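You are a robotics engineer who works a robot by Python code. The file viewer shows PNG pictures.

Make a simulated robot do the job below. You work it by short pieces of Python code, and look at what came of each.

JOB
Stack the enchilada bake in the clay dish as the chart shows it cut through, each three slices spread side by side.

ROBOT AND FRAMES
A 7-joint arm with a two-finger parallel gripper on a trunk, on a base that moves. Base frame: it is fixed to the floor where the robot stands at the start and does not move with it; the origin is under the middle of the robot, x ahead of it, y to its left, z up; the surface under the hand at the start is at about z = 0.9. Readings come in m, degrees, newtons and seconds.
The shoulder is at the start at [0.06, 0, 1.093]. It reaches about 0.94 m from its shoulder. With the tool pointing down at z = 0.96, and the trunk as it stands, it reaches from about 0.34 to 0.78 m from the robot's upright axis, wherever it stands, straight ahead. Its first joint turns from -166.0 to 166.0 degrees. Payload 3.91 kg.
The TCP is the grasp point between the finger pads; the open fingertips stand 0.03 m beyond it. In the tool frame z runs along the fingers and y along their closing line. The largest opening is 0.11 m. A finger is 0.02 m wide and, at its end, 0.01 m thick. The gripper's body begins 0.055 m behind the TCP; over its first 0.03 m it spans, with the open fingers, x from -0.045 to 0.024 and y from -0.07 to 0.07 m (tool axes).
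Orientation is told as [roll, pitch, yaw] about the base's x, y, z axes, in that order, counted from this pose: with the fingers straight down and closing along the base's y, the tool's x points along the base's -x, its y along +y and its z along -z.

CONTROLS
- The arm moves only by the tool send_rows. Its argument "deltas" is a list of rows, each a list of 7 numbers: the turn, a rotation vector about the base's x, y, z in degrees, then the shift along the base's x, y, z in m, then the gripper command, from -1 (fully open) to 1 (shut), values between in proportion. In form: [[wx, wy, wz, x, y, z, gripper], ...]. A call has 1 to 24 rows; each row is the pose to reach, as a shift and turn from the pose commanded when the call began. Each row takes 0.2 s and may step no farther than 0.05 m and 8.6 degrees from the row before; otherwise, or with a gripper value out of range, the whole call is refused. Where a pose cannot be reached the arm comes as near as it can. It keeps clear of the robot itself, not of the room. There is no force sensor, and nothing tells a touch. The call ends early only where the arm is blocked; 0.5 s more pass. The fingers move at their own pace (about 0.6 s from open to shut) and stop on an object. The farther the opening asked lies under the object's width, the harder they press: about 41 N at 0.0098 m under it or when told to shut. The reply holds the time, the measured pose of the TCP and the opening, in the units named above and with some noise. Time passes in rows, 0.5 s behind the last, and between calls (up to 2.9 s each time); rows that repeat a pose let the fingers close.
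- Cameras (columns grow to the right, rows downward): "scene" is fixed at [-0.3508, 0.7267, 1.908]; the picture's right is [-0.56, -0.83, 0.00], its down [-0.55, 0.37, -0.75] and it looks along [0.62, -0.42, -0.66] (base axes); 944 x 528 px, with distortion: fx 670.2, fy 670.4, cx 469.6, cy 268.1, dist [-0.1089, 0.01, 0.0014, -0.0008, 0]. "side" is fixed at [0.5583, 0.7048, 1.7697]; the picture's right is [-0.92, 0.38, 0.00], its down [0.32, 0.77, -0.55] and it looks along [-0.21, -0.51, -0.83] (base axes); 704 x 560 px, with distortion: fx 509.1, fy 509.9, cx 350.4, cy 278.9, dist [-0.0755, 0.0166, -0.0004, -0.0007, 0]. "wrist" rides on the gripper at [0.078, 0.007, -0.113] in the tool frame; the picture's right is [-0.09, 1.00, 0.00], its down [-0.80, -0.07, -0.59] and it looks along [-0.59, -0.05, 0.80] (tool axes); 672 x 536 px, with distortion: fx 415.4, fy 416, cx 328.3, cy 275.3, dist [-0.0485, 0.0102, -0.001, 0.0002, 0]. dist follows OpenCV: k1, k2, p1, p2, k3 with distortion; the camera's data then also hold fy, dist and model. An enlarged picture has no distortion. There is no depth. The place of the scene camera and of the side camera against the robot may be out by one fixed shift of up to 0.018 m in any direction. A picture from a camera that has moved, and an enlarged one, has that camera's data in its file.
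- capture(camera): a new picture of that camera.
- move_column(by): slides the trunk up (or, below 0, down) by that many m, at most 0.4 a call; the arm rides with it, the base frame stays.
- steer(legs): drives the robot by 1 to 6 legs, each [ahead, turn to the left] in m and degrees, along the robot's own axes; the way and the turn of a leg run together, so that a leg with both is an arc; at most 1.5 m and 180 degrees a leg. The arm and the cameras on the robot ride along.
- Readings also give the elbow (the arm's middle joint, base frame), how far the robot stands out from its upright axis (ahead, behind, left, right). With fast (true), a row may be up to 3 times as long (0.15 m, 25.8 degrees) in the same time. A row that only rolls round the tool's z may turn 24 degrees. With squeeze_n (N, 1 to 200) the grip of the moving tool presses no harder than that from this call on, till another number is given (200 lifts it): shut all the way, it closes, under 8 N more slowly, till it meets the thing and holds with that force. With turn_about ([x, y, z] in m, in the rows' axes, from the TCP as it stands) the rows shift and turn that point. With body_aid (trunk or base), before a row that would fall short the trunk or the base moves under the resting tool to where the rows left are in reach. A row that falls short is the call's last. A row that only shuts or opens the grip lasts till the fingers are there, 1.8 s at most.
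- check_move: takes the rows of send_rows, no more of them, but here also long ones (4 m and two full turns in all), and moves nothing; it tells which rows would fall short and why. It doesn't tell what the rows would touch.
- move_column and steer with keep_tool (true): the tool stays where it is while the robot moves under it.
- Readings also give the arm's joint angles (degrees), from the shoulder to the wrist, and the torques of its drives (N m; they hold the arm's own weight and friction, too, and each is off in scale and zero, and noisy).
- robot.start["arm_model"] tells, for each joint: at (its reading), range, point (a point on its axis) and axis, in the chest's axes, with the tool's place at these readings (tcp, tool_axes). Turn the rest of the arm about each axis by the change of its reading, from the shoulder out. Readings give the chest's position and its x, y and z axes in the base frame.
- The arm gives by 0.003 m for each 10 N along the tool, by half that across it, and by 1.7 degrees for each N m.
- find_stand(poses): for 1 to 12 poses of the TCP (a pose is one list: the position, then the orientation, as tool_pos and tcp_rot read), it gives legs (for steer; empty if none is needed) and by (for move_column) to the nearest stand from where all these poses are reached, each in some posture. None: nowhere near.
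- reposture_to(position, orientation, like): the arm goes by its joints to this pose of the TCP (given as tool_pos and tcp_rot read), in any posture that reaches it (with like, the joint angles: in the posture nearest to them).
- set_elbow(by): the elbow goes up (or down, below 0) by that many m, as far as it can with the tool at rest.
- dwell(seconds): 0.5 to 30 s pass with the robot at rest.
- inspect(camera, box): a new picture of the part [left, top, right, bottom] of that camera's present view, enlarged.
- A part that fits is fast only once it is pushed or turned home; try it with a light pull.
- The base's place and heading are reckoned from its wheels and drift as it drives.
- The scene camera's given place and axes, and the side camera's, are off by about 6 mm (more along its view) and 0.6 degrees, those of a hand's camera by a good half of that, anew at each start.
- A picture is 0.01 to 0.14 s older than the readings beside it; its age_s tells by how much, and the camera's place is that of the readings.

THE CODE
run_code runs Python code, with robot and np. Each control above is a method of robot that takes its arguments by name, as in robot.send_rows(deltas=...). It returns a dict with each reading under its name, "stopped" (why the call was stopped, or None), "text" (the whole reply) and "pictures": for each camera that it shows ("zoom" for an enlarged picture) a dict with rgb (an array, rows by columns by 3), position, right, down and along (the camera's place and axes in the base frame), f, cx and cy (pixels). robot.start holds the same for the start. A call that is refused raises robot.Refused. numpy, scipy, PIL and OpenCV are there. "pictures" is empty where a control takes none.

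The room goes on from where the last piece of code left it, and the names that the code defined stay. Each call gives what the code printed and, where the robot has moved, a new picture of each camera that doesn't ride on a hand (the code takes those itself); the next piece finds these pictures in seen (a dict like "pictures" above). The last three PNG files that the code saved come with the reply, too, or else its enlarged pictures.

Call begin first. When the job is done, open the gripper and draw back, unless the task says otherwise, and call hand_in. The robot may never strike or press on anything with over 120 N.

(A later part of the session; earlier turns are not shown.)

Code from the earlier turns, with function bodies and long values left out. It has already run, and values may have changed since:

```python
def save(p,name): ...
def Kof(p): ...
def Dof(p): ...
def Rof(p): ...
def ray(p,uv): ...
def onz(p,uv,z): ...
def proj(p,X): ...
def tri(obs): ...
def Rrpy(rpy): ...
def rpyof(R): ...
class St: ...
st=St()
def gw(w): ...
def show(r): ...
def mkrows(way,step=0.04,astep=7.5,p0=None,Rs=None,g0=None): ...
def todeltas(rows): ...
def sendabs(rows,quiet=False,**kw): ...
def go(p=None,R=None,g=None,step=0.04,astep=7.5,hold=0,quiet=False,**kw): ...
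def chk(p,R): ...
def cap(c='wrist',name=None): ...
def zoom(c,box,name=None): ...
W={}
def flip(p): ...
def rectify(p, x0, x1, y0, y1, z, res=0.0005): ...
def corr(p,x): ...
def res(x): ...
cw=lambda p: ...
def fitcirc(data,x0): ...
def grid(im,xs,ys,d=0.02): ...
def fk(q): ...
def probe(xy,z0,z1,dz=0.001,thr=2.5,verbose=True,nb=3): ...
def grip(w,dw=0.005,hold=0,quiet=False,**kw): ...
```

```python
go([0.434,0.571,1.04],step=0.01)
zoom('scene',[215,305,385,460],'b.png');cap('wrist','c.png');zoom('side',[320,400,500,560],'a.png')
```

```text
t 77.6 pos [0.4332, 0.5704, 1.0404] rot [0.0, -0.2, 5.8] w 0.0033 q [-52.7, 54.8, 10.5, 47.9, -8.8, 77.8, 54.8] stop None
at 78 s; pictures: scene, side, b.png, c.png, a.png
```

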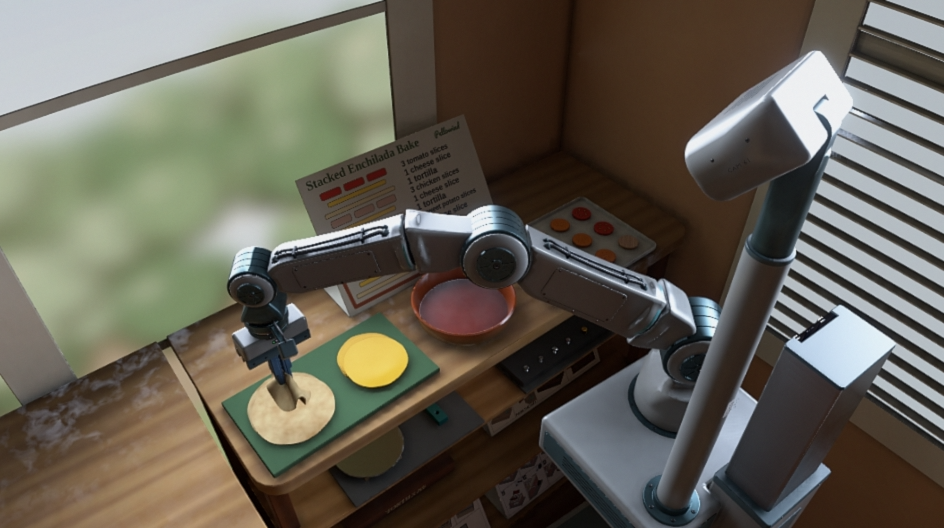

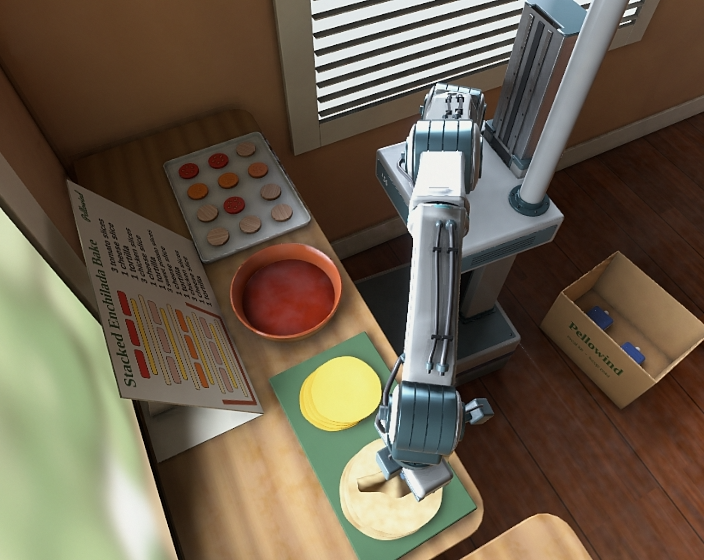

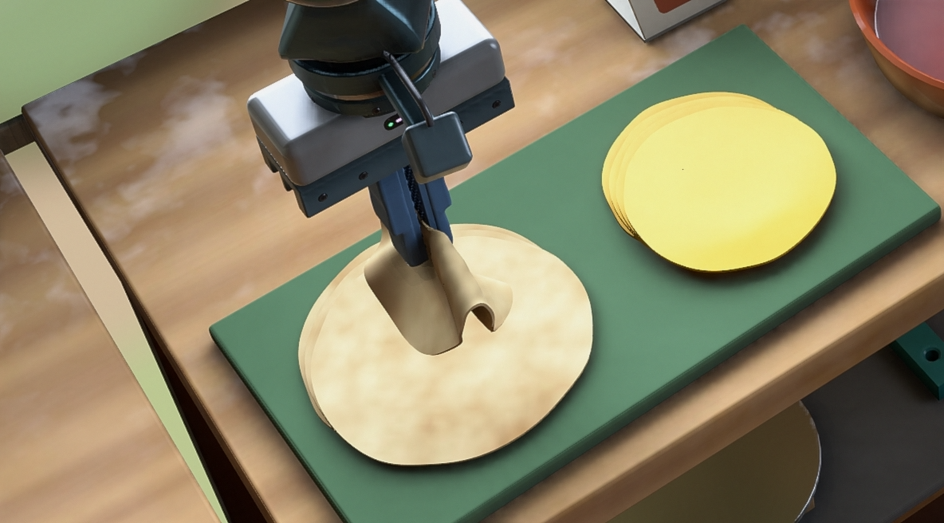

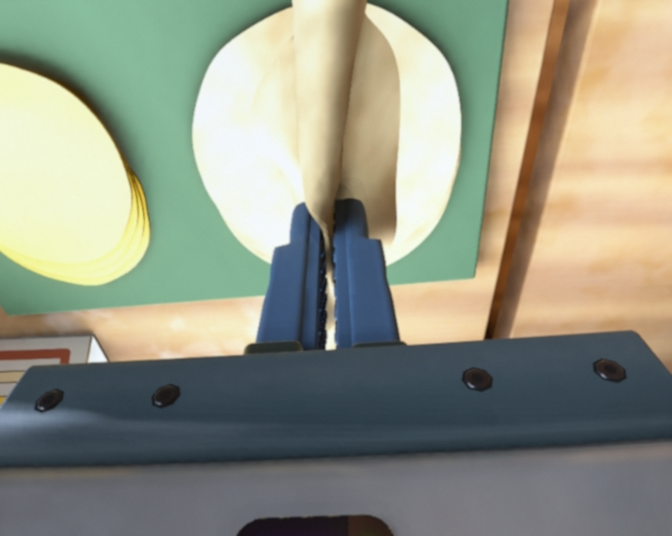

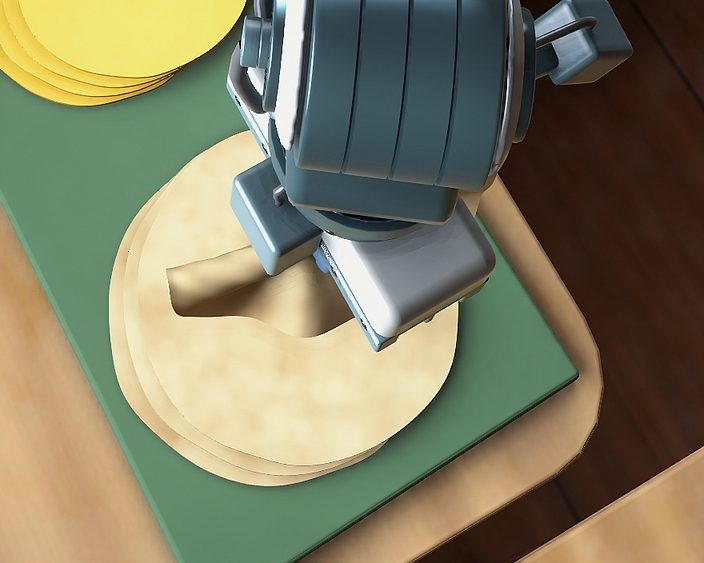

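```python
DC=np.array([0.487,0.170])
go([0.44,0.55,1.07],step=0.015,quiet=True)
go([*DC,1.07],step=0.02,quiet=True)
go([*DC,0.99],step=0.01)
zoom('scene',[395,225,535,355],'a.png')
go([*DC,0.968],step=0.004)
zoom('scene',[395,225,535,355],'b.png');cap('wrist','c.png')
```

```text
t 85.5 pos [0.4857, 0.1707, 0.9894] rot [-0.2, 0.1, 5.9] w 0.0033 q [-15.6, 24.6, 7.7, 112.3, -4.8, 43.6, 20.4] stop None
t 87.7 pos [0.4875, 0.1711, 0.9673] rot [-0.1, 0.1, 5.9] w 0.0033 q [-15.8, 26.9, 7.4, 113.0, -5.3, 40.5, 20.6] stop None
at 88 s; pictures: scene, side, a.png, b.png, c.png
```

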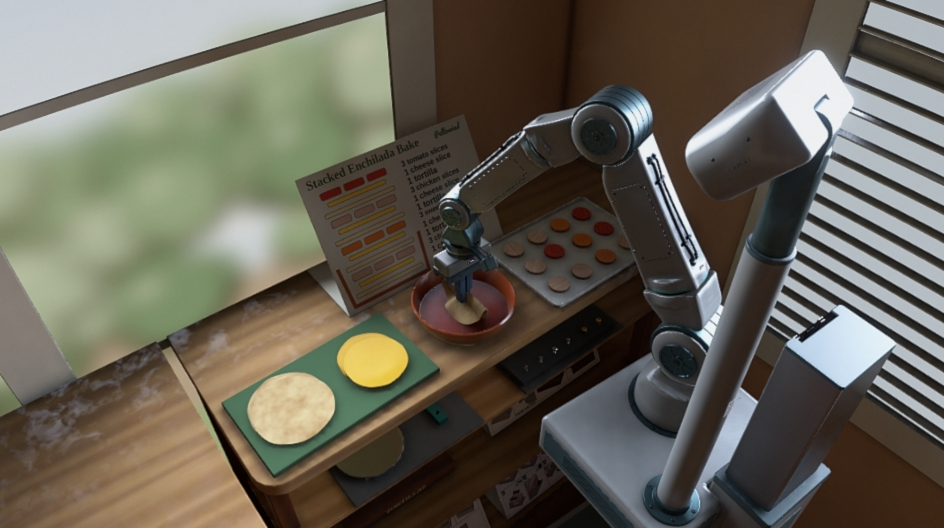

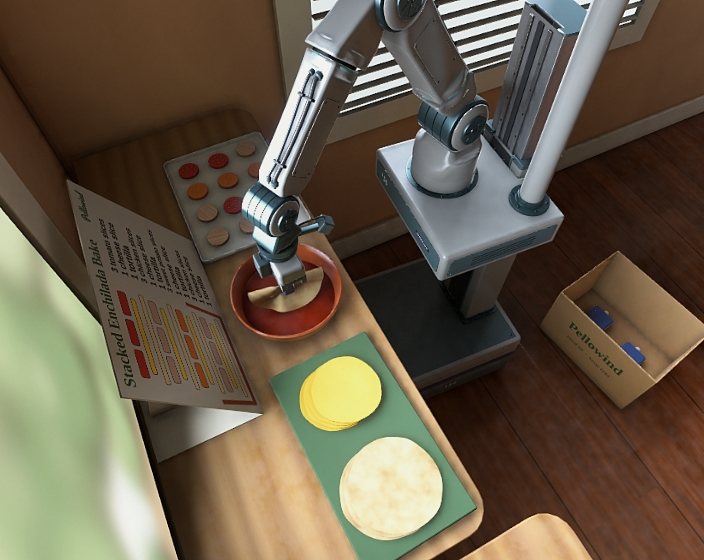

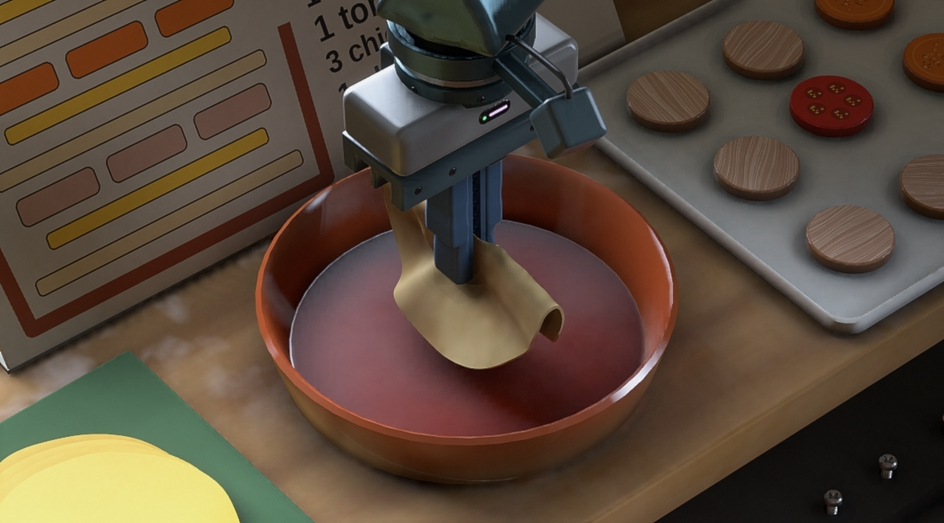

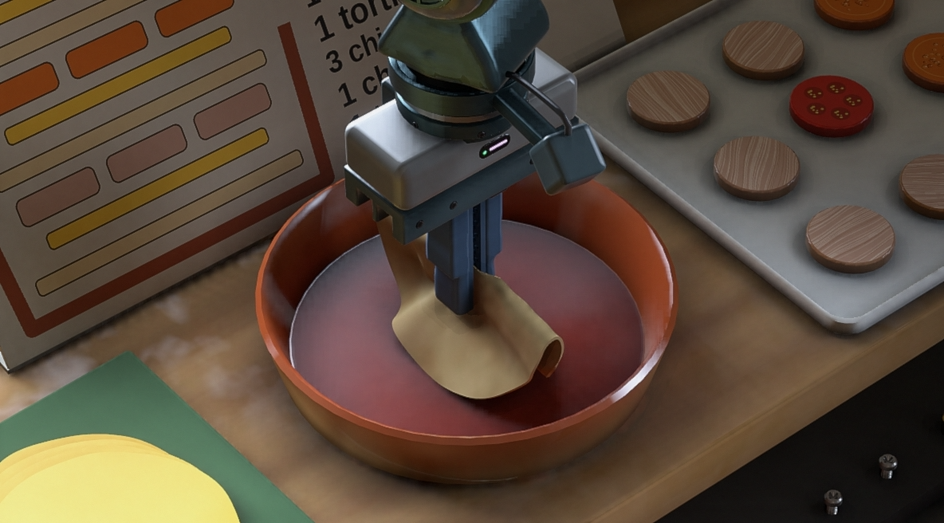

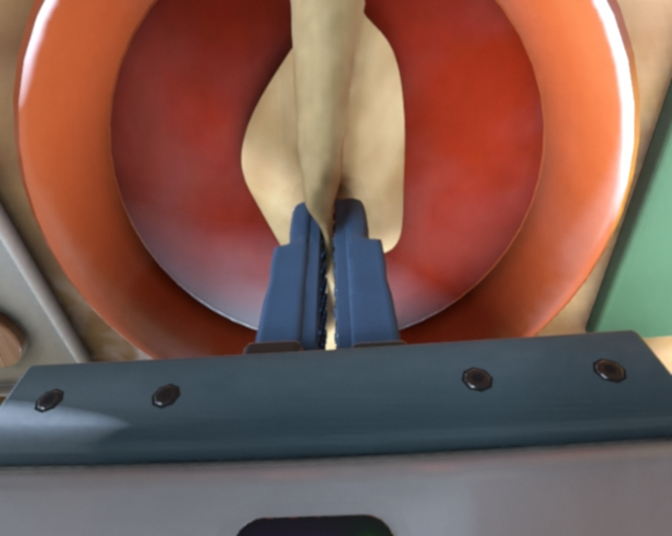

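```python
go([*DC,0.954],step=0.004)
zoom('scene',[395,225,535,355],'a.png')
o=probe(DC,0.953,0.934,thr=3)
zoom('scene',[395,225,535,355],'b.png');cap('wrist','c.png')
```

```text
t 89.1 pos [0.4861, 0.1704, 0.9534] rot [-0.1, 0.1, 5.9] w 0.0033 q [-16.0, 28.4, 7.1, 113.5, -5.6, 38.6, 20.9] stop None
0.9530 [0.4865, 0.1711, 0.9524] [ -0.63 -15.35   0.85  -5.78  -0.06   0.08  -0.04] [-0. -0. -0.]
0.9520 [0.4876, 0.1704, 0.9516] [ -1.06 -15.2    0.47  -5.86  -0.08   0.1   -0.03] [-0. -0. -0.]
0.9510 [0.4875, 0.1703, 0.9517] [ -0.4  -15.87   0.79  -5.77  -0.02   0.14  -0.04] [-0. -0. -0.]
0.9500 [0.4869, 0.1699, 0.9499] [ -0.76 -15.94   0.87  -5.79   0.01   0.08   0.02] [ 0.3 -0.1 -0.6]
0.9490 [0.4873, 0.1706, 0.9479] [ -0.47 -15.48   0.63  -5.83  -0.04   0.07  -0.03] [-0.4  0.2  0.5]
0.9480 [0.4864, 0.1693, 0.9472] [ -1.03 -15.93   0.03  -5.8   -0.1    0.05   0.08] [-0.   0.5 -0.5]
0.9470 [0.4866, 0.1706, 0.9475] [ -0.7  -15.29   0.6   -6.12  -0.03   0.08   0.  ] [-1.  -0.2  1.1]
0.9460 [0.4869, 0.1699, 0.9462] [ -0.08 -16.2    0.63  -5.22   0.02   0.04  -0.06] [ 1.2  1.3 -1.4]
0.9450 [0.4868, 0.1695, 0.9451] [ -0.8  -15.25   0.55  -5.82  -0.06   0.04   0.03] [-0.5 -0.1  1.1]
0.9440 [0.4861, 0.1705, 0.943] [ -0.97 -14.84   0.24  -5.97  -0.04   0.03   0.07] [-1.3 -0.3  2.2]
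0.9430 [0.4881, 0.1703, 0.9422] [ -0.11 -15.08   0.79  -5.98  -0.04   0.06   0.01] [-1.1  0.1  1.5]
0.9420 [0.4869, 0.17, 0.9415] [ -0.88 -15.42   0.44  -5.63  -0.12   0.06  -0.01] [-0.   0.1  0.6]
0.9410 [0.4876, 0.1697, 0.9406] [ -1.39 -14.76   0.32  -5.68   0.03   0.27   0.03] [-0.3 -0.5  2. ]
0.9400 [0.4866, 0.1688, 0.9407] [ -0.93 -15.35   0.33  -5.21  -0.04   0.04   0.05] [0.6 0.4 0.6]
0.9390 [0.4866, 0.1688, 0.9402] [ -1.19 -14.99   0.69  -5.38  -0.08   0.18   0.02] [ 0.4 -0.3  1.4]
0.9380 [0.4866, 0.1688, 0.9402] [ -1.   -14.21   0.59  -5.27   0.04   0.01   0.11] [-0.4 -0.4  3.4]
at 97 s; pictures: scene, side, a.png, b.png, c.png
```

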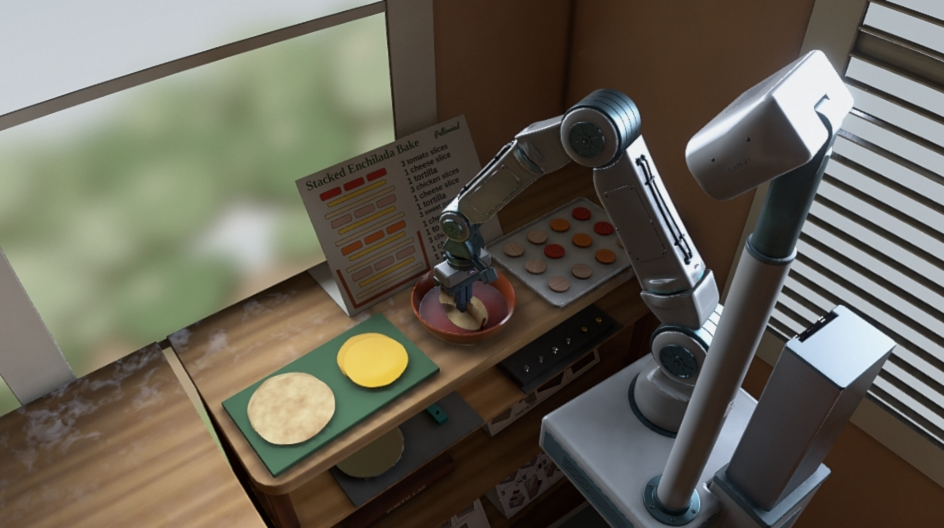

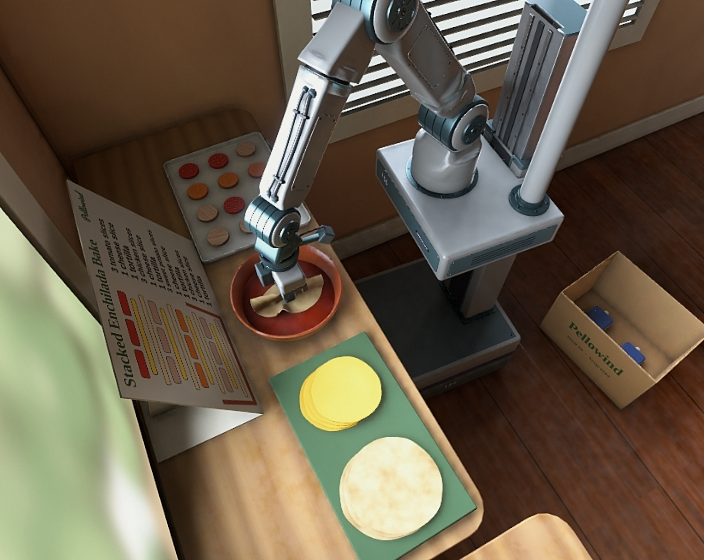

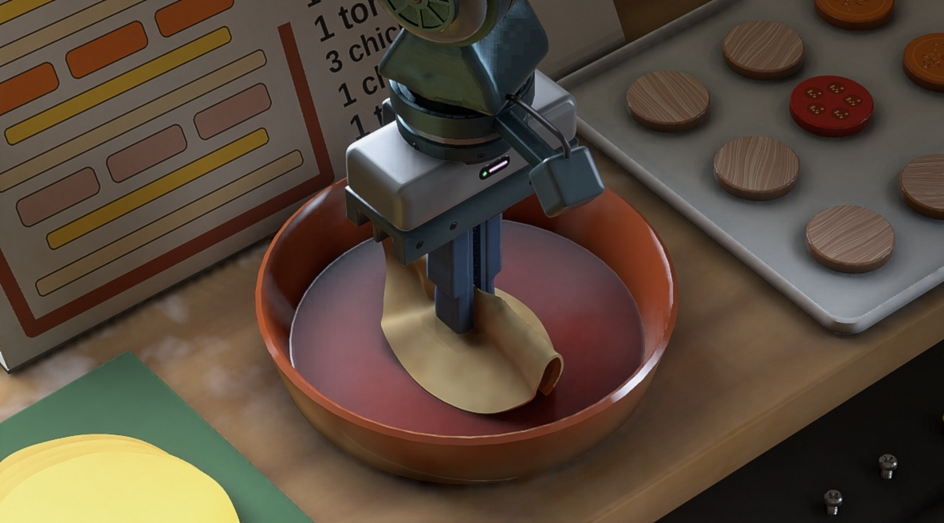

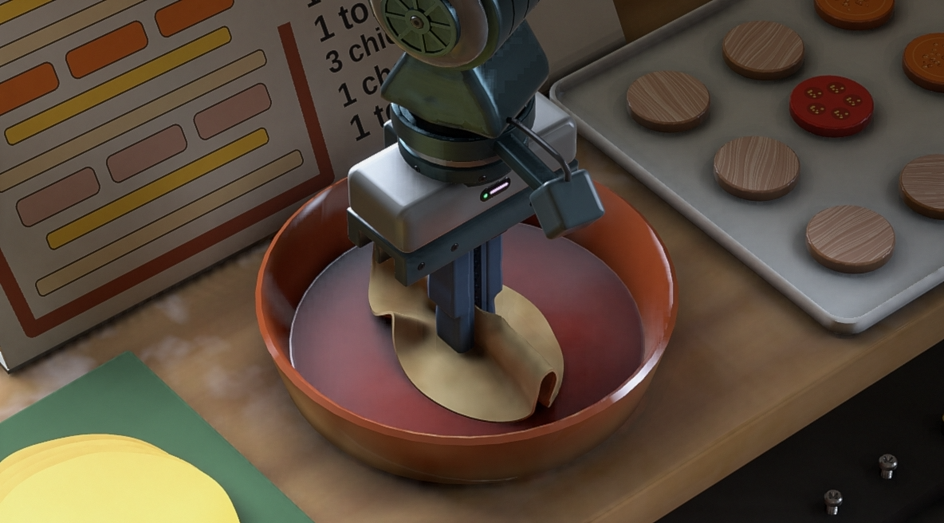

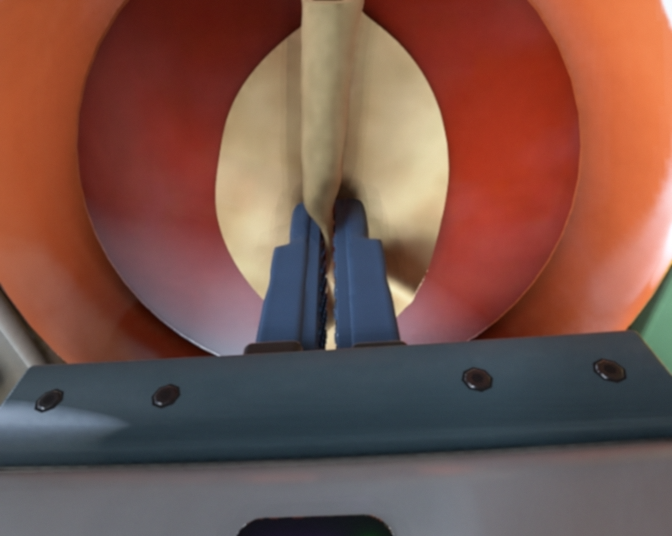

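```python
grip(0.04)
zoom('scene',[395,225,535,355],'a.png')
grip(0.068)
zoom('scene',[395,225,535,355],'b.png');cap('wrist','c.png')
```

```text
t 104.4 pos [0.4871, 0.1697, 0.939] rot [-0.1, 0.0, 5.7] w 0.0397 q [-16.2, 30.0, 6.8, 114.0, -5.9, 36.2, 21.1] stop None
  tq [-0.78, -14.13, 0.6, -5.03, -0.03, 0.13, -0.02]
t 110.9 pos [0.4872, 0.1694, 0.9391] rot [0.1, -0.2, 5.9] w 0.0677 q [-16.1, 30.0, 6.9, 114.0, -5.9, 36.1, 20.9] stop None
  tq [-0.73, -14.69, 0.67, -4.59, 0.03, -0.05, 0.06]
at 111 s; pictures: scene, side, a.png, b.png, c.png
```

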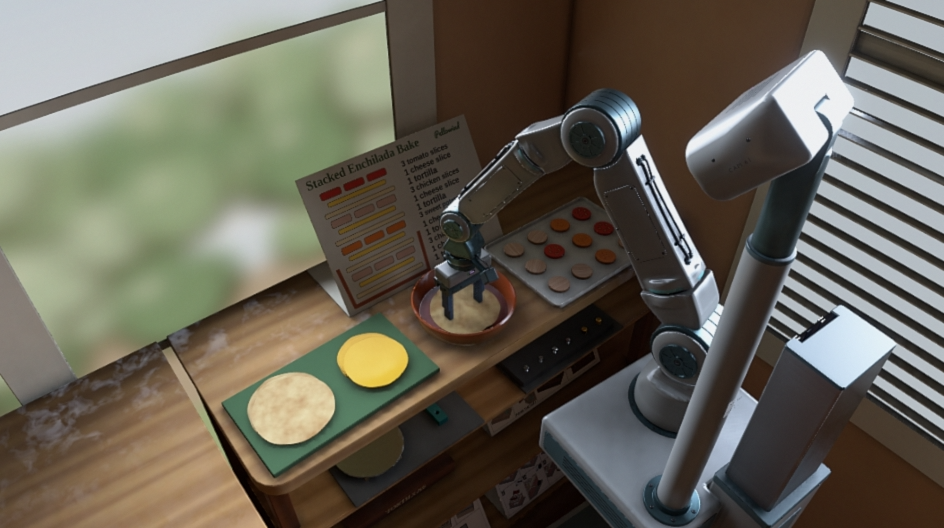

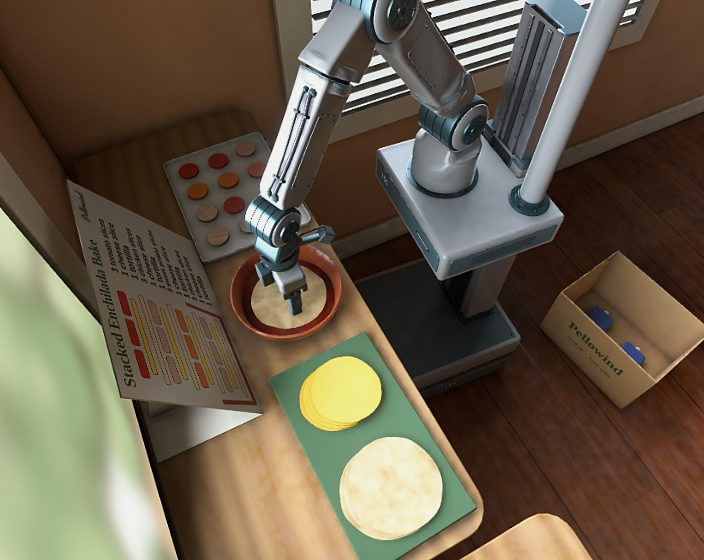

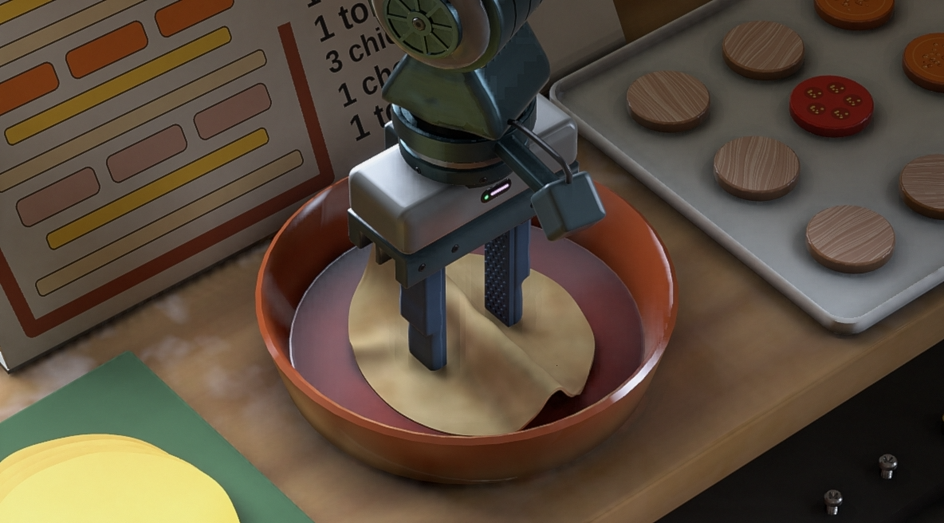

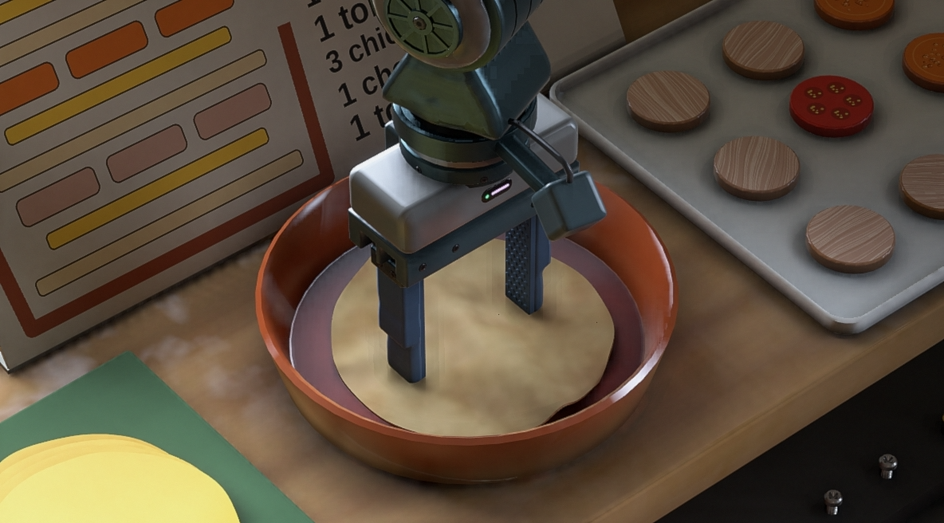

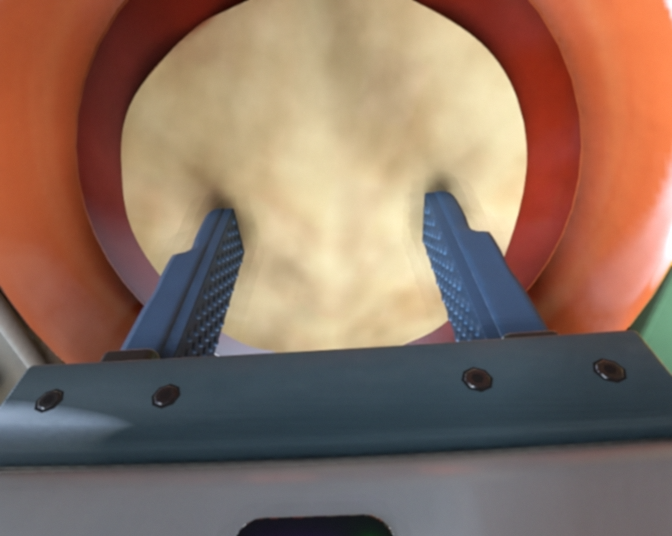

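```python
grip(0.0715,dw=0.003)
go([*DC,0.96],step=0.005,quiet=True)
go([*DC,1.03],step=0.03,quiet=True)
go([0.49,0.17,1.12],[0,5,0],g=-1)
def topview(name,z,c=DC,half=0.125):
    p=cap(); a,xs,ys=rectify(cw(p),c[0]-half,c[0]+half,c[1]-half,c[1]+half,z)
    save(grid(a,xs,ys),name); return p
W['L1']=topview('a.png',0.9105)
zoom('scene',[395,225,535,355],'b.png');zoom('side',[220,230,355,350],'c.png')
```

```text
t 111.3 pos [0.4872, 0.1695, 0.9391] rot [0.1, -0.2, 5.9] w 0.0717 q [-16.1, 30.0, 6.9, 114.1, -5.9, 36.1, 21.0] stop None
  tq [-0.57, -14.56, 0.65, -5.19, 0.03, 0.02, 0.0]
t 115.1 pos [0.491, 0.1707, 1.1184] rot [-0.2, 4.9, -0.1] w 0.11 q [-14.6, 17.5, 7.7, 99.1, -0.7, 68.2, 22.3] stop None
at 115 s; pictures: scene, side, a.png, b.png, c.png
```

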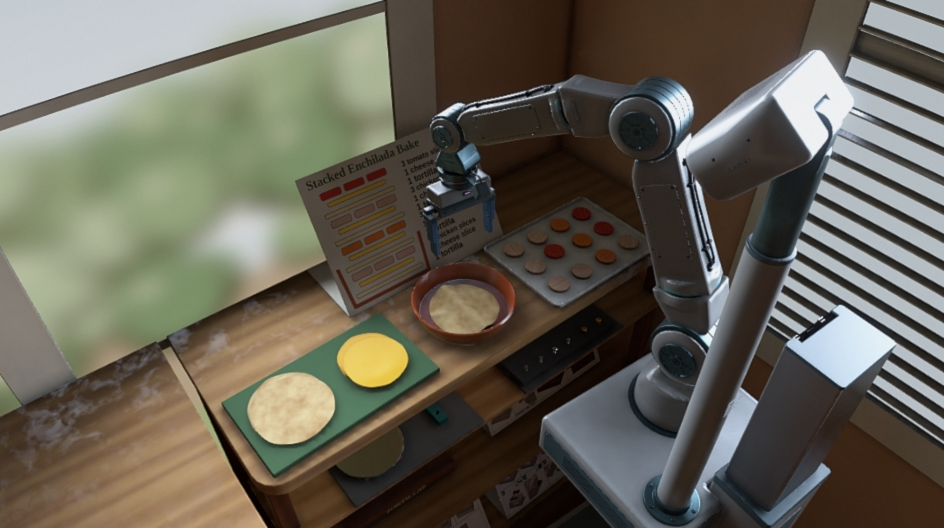

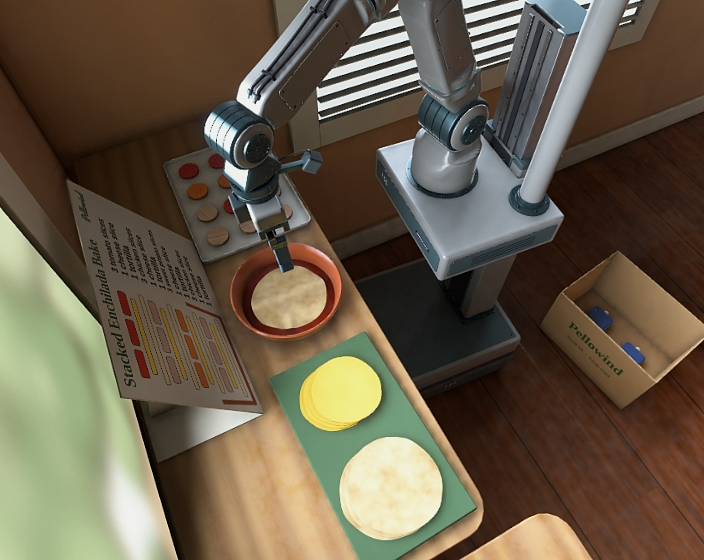

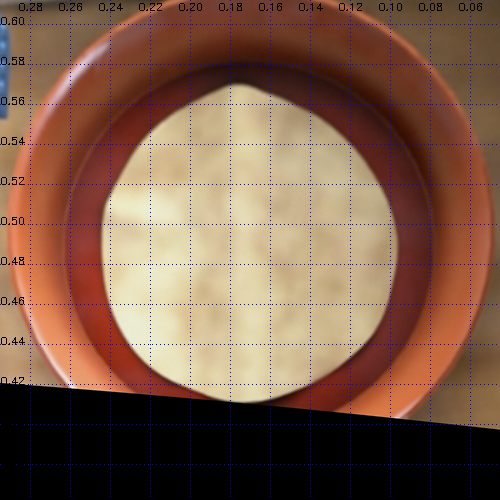

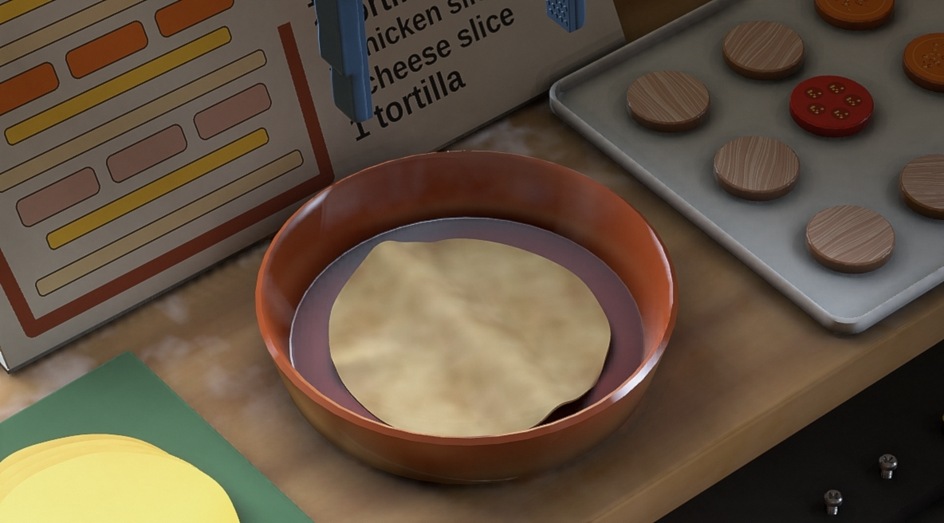

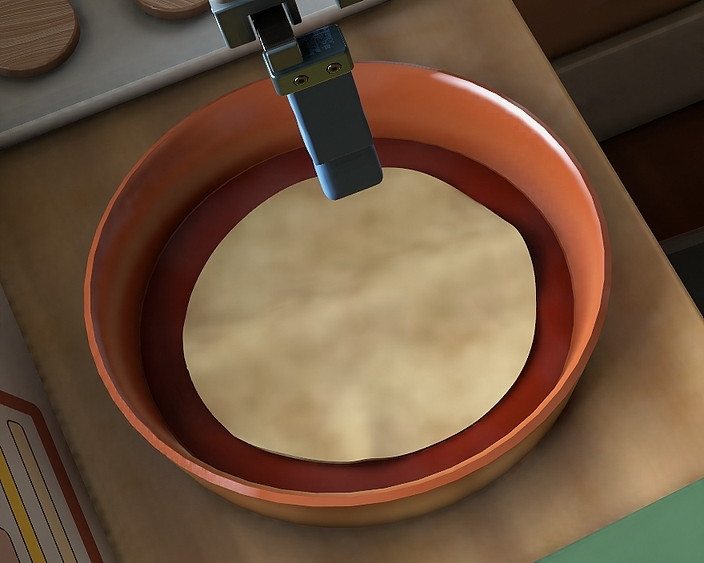

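```python
go([0.488,0.171,1.02],[0,0,96],g=gw(0.10),quiet=True)
go([0.488,0.171,0.955],step=0.015,quiet=True)
go([0.488,0.171,0.947],step=0.004,quiet=True)
o=probe([0.488,0.171],0.946,0.937,thr=3.5,verbose=False);print(np.array(o))
robot.dwell(seconds=2)
zoom('scene',[395,225,535,355],'c.png')
go([0.488,0.171,0.96],step=0.005,quiet=True)
go([0.488,0.171,1.03],quiet=True)
VP=([0.48,0.17,1.14],[0,8,0])
go(*VP,g=-1)
W['L1']=topview('a.png',0.9105)
zoom('scene',[395,225,535,355],'b.png')
```

```text
[[ 0.946   0.9456 -0.    ]
 [ 0.945   0.9442 -0.    ]
 [ 0.944   0.9437 -0.    ]
 [ 0.943   0.942   0.4204]
 [ 0.942   0.9415 -0.4424]
 [ 0.941   0.94    0.2042]
 [ 0.94    0.9399 -0.4185]
 [ 0.939   0.9403 -1.0138]
 [ 0.938   0.9402  1.7898]
 [ 0.937   0.9401  4.7319]]
t 132.4 pos [0.4791, 0.1694, 1.1397] rot [0.0, 7.9, -0.1] w 0.1098 q [-13.6, 16.3, 8.9, 97.4, 0.5, 73.7, 22.1] stop None
at 132 s; pictures: scene, side, c.png, a.png, b.png
```

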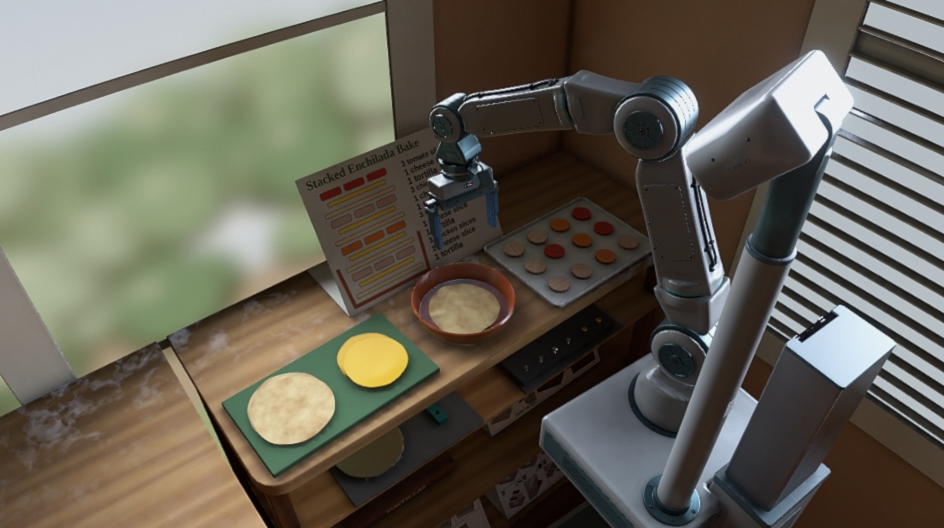

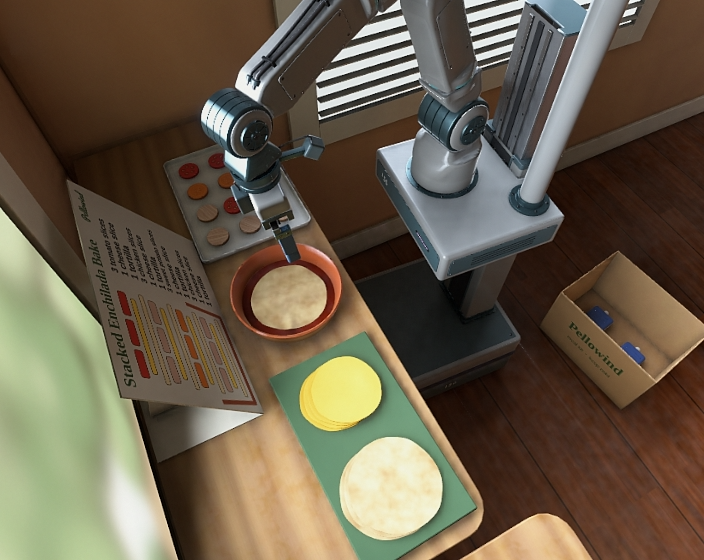

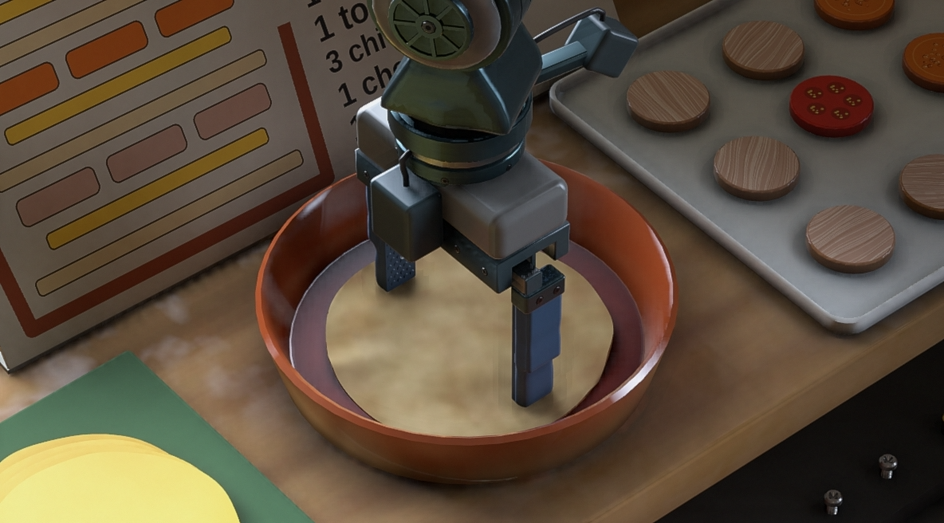

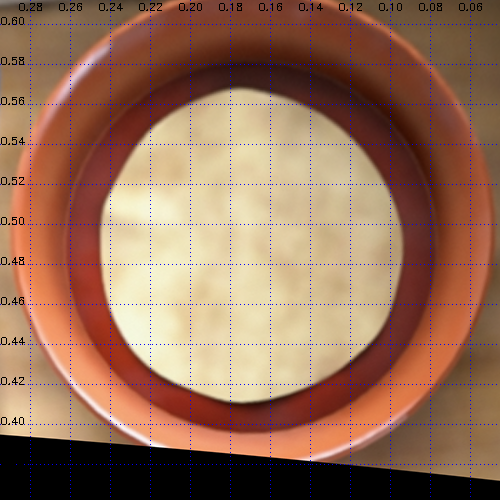

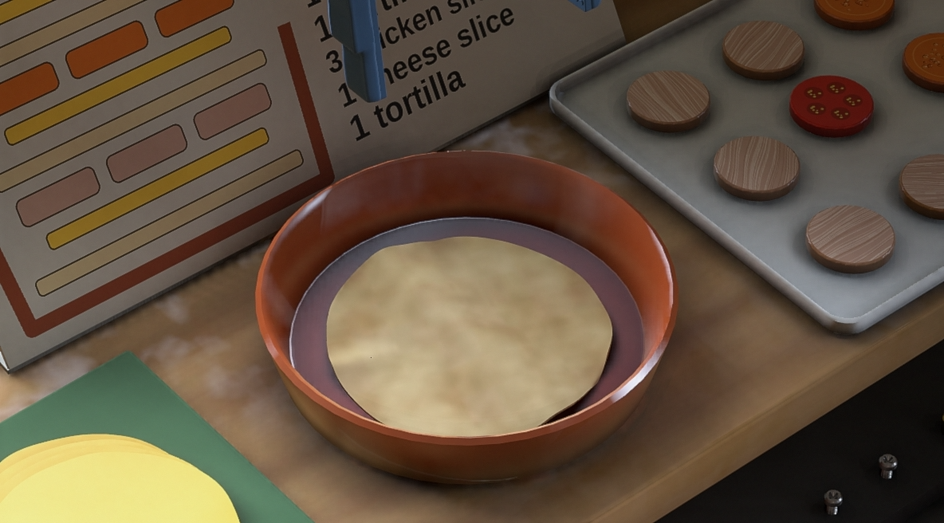

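```python
DC=np.array([0.4885,0.170])
def probe(xy,z0,z1,dz=0.001,thr=3.5,verbose=True,nb=4):
    T=[];out=[];D=[]
    for z in np.arange(z0,z1-1e-6,-dz):
        r=go([xy[0],xy[1],z],quiet=True); tq=np.array(r['joint torques']);T.append(tq)
        _,J,_=fk(r['joint angles']); jz=J[2]
        base=np.mean(T[:nb],0)
        F=-float(jz@(tq-base)/(jz@jz)); d=r['tool_pos'][2]-z
        out.append((z,d*1000,F))
        if len(T)>nb and F>thr: break
    if verbose: print(' | '.join('%.4f %.1fmm %.1fN'%o for o in out))
    return out
CB=[315,300,435,405]
cc=[0.454,0.393]
go([*cc,1.05],[0,0,6],g=gw(0.06),quiet=True)
go([*cc,0.975],step=0.025,quiet=True)
go([*cc,0.963],step=0.006)
o=probe(cc,0.961,0.946)
zoom('scene',CB,'a.png')
grip(0.044)
zoom('scene',CB,'b.png');cap('wrist','c.png')
```

```text
t 136.5 pos [0.4535, 0.3923, 0.9618] rot [0.0, 0.0, 6.0] w 0.0603 q [-37.0, 39.1, 11.5, 92.1, -9.4, 49.7, 46.0] stop None
0.9610 -1.2mm -0.0N | 0.9600 0.0mm -0.5N | 0.9590 -1.4mm -0.3N | 0.9580 0.2mm 0.4N | 0.9570 -2.1mm -0.0N | 0.9560 0.4mm 0.2N | 0.9550 -0.5mm -0.2N | 0.9540 0.6mm -0.8N | 0.9530 -0.5mm -1.3N | 0.9520 0.0mm -0.3N | 0.9510 0.7mm 1.9N | 0.9500 1.7mm 2.8N | 0.9490 2.5mm 6.4N
t 144.2 pos [0.4544, 0.3935, 0.95] rot [0.2, -0.3, 6.1] w 0.0441 q [-37.2, 40.0, 11.1, 92.6, -9.7, 48.1, 46.3] stop None
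  tq [-0.6, -16.58, 1.01, -5.49, 0.06, -0.03, 0.03]
at 144 s; pictures: scene, side, a.png, b.png, c.png
```

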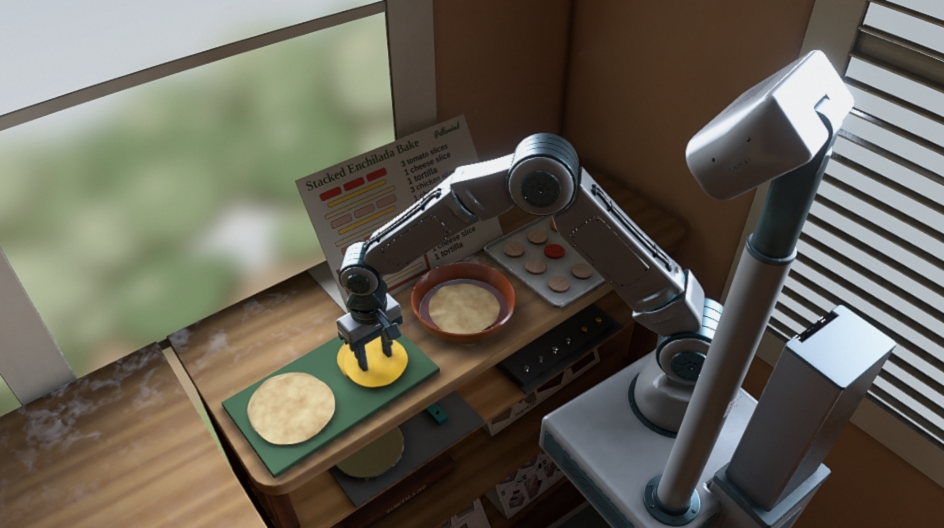

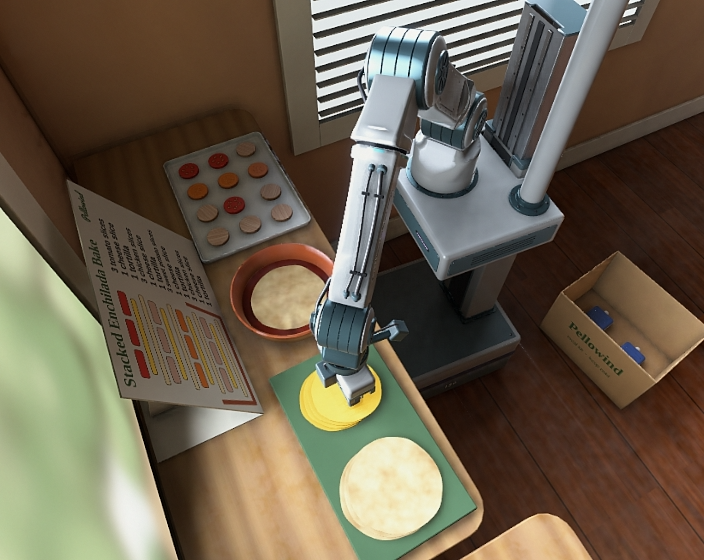

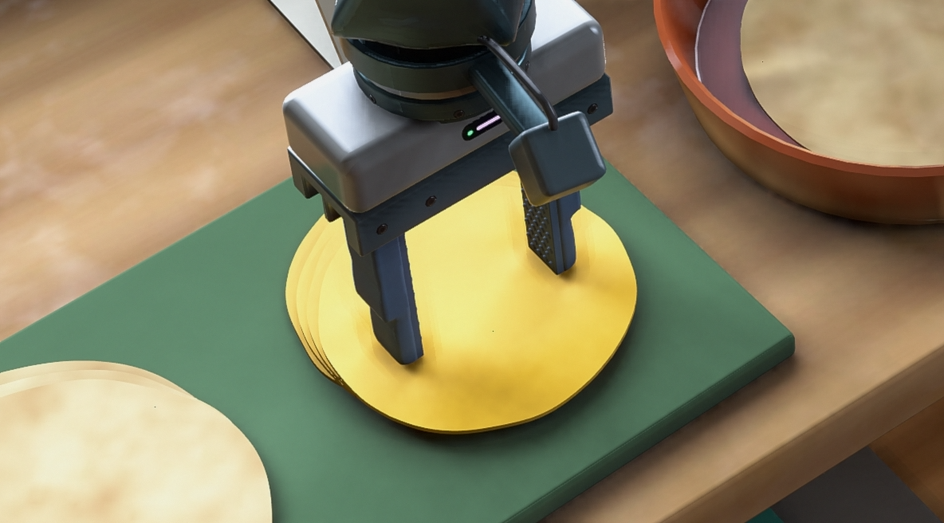

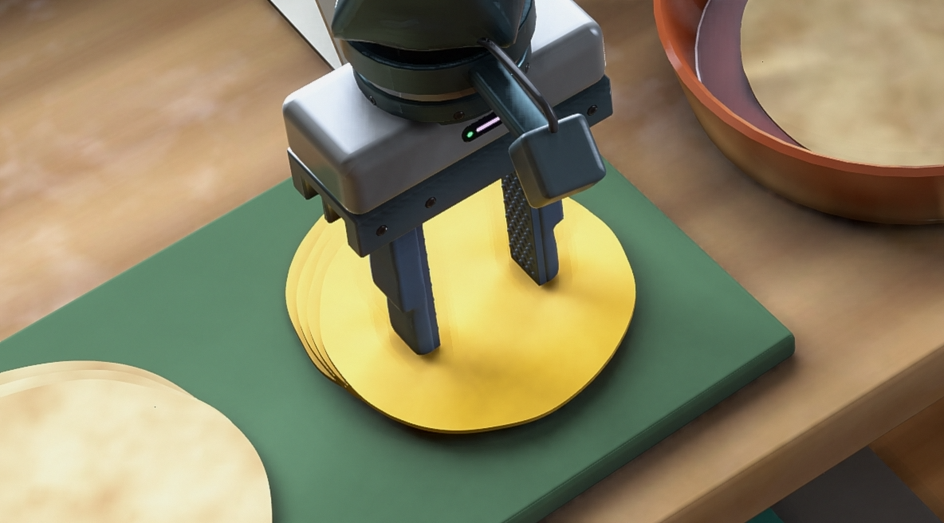

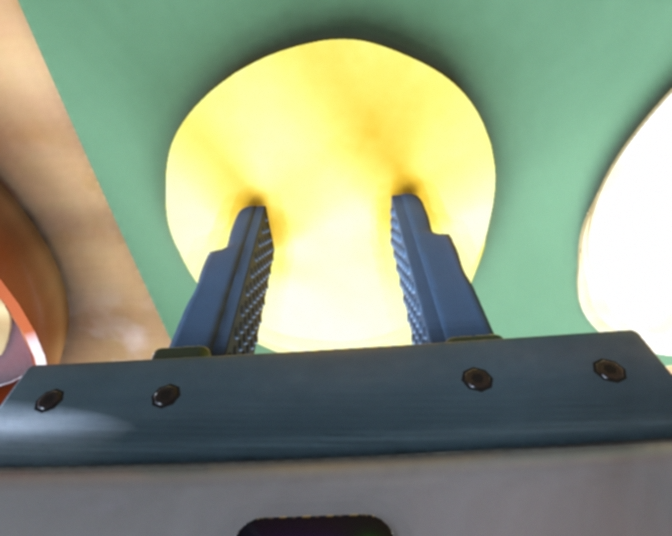

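```python
go([*cc,0.965],step=0.005,quiet=True)
grip(0.088,dw=0.02)
zoom('scene',CB,'a.png')
go([*cc,0.959],step=0.006)
o=probe(cc,0.958,0.946,thr=6)
print(st.last['joint torques'])
grip(0.076,dw=0.004)
zoom('scene',CB,'b.png');cap('wrist','c.png')
```

```text
t 146.5 pos [0.4545, 0.3924, 0.9635] rot [0.1, -0.2, 6.1] w 0.0878 q [-37.1, 38.7, 11.3, 92.5, -9.4, 49.6, 46.1] stop None
  tq [-0.88, -18.35, 1.12, -7.17, -0.02, 0.13, 0.06]
t 147.1 pos [0.453, 0.3931, 0.9581] rot [0.1, -0.2, 6.1] w 0.0878 q [-37.2, 39.3, 11.2, 92.6, -9.5, 48.9, 46.2] stop None
0.9580 -1.1mm -0.0N | 0.9570 -0.2mm -0.4N | 0.9560 -0.2mm 0.3N | 0.9550 -1.3mm 0.6N | 0.9540 -0.2mm -0.4N | 0.9530 0.6mm 0.1N | 0.9520 -1.2mm -0.0N | 0.9510 -0.5mm 1.6N | 0.9500 0.4mm 4.3N | 0.9490 1.4mm 2.9N | 0.9480 2.3mm 6.1N
[-0.59, -15.14, 1.2, -5.19, -0.02, -0.22, 0.02]
t 153.1 pos [0.4538, 0.3949, 0.9505] rot [0.2, -0.3, 6.1] w 0.0765 q [-37.3, 40.1, 11.0, 92.5, -9.6, 48.1, 46.2] stop None
  tq [-1.27, -15.63, 0.89, -4.83, 0.01, -0.09, 0.07]
at 153 s; pictures: scene, side, a.png, b.png, c.png
```

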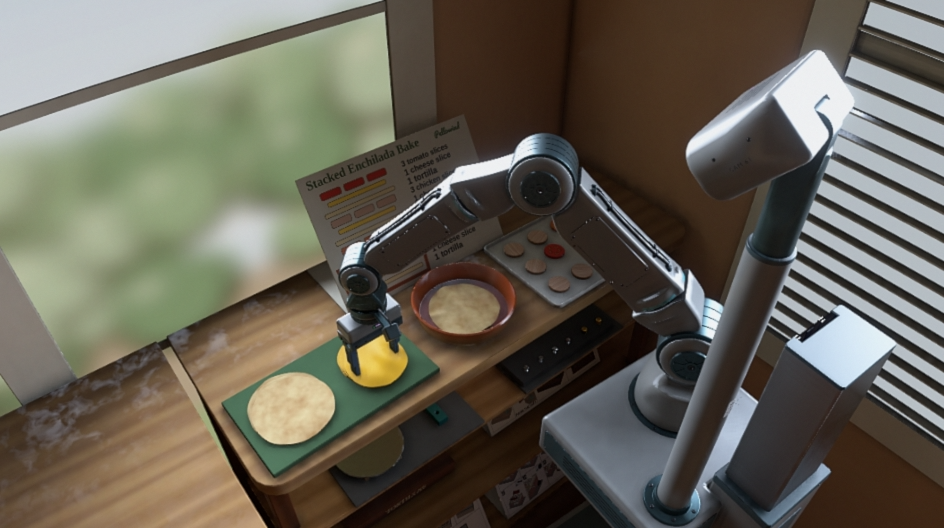

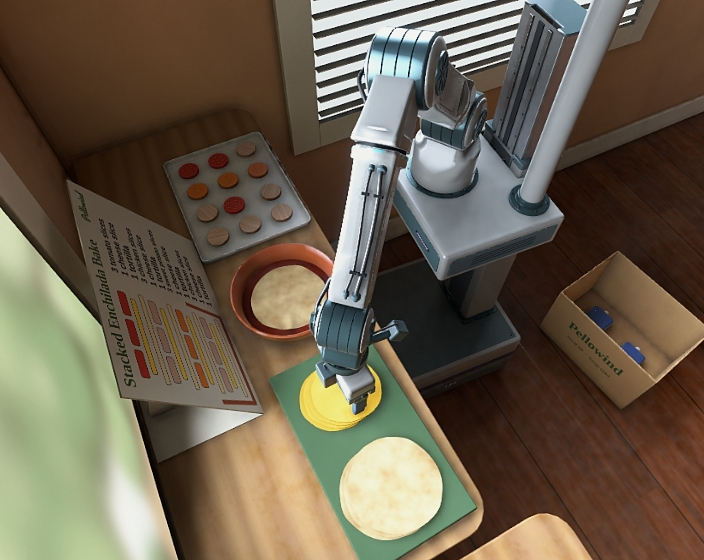

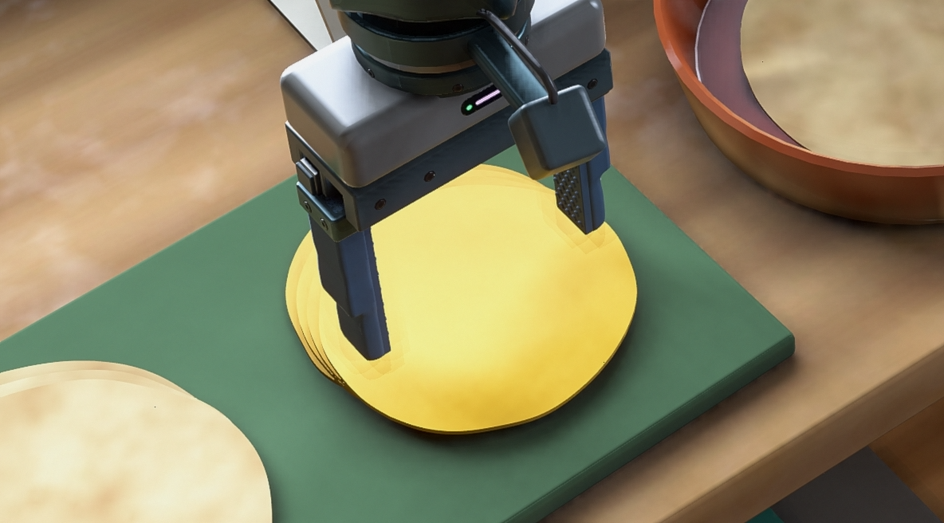

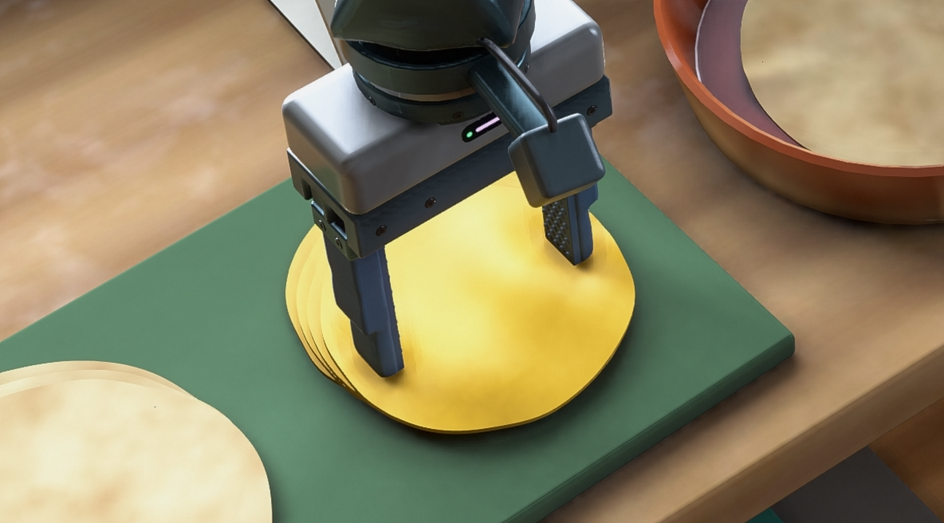

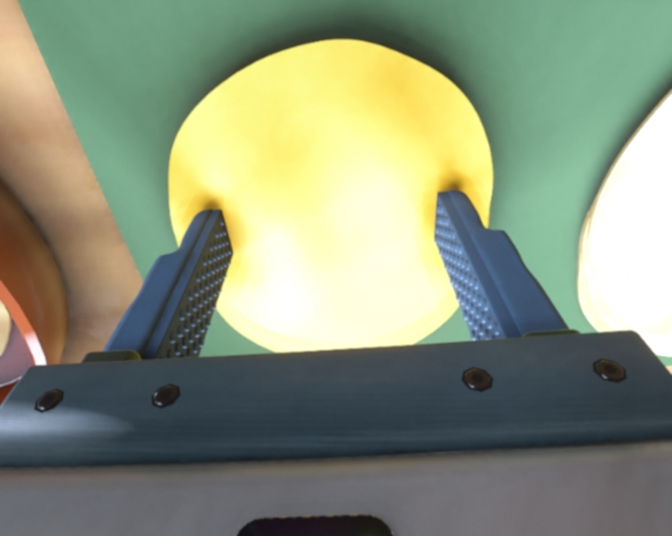

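```python
grip(0.064,dw=0.004)
zoom('scene',CB,'b.png');cap('wrist','c.png');zoom('side',[290,345,400,440],'a.png')
```

```text
t 154.2 pos [0.454, 0.395, 0.9505] rot [0.2, -0.1, 6.1] w 0.062 q [-37.2, 40.1, 11.1, 92.5, -9.5, 48.2, 46.1] stop None
  tq [-0.04, -16.1, 0.25, -4.51, -0.2, -0.04, 0.06]
at 154 s; pictures: scene, side, b.png, c.png, a.png
```

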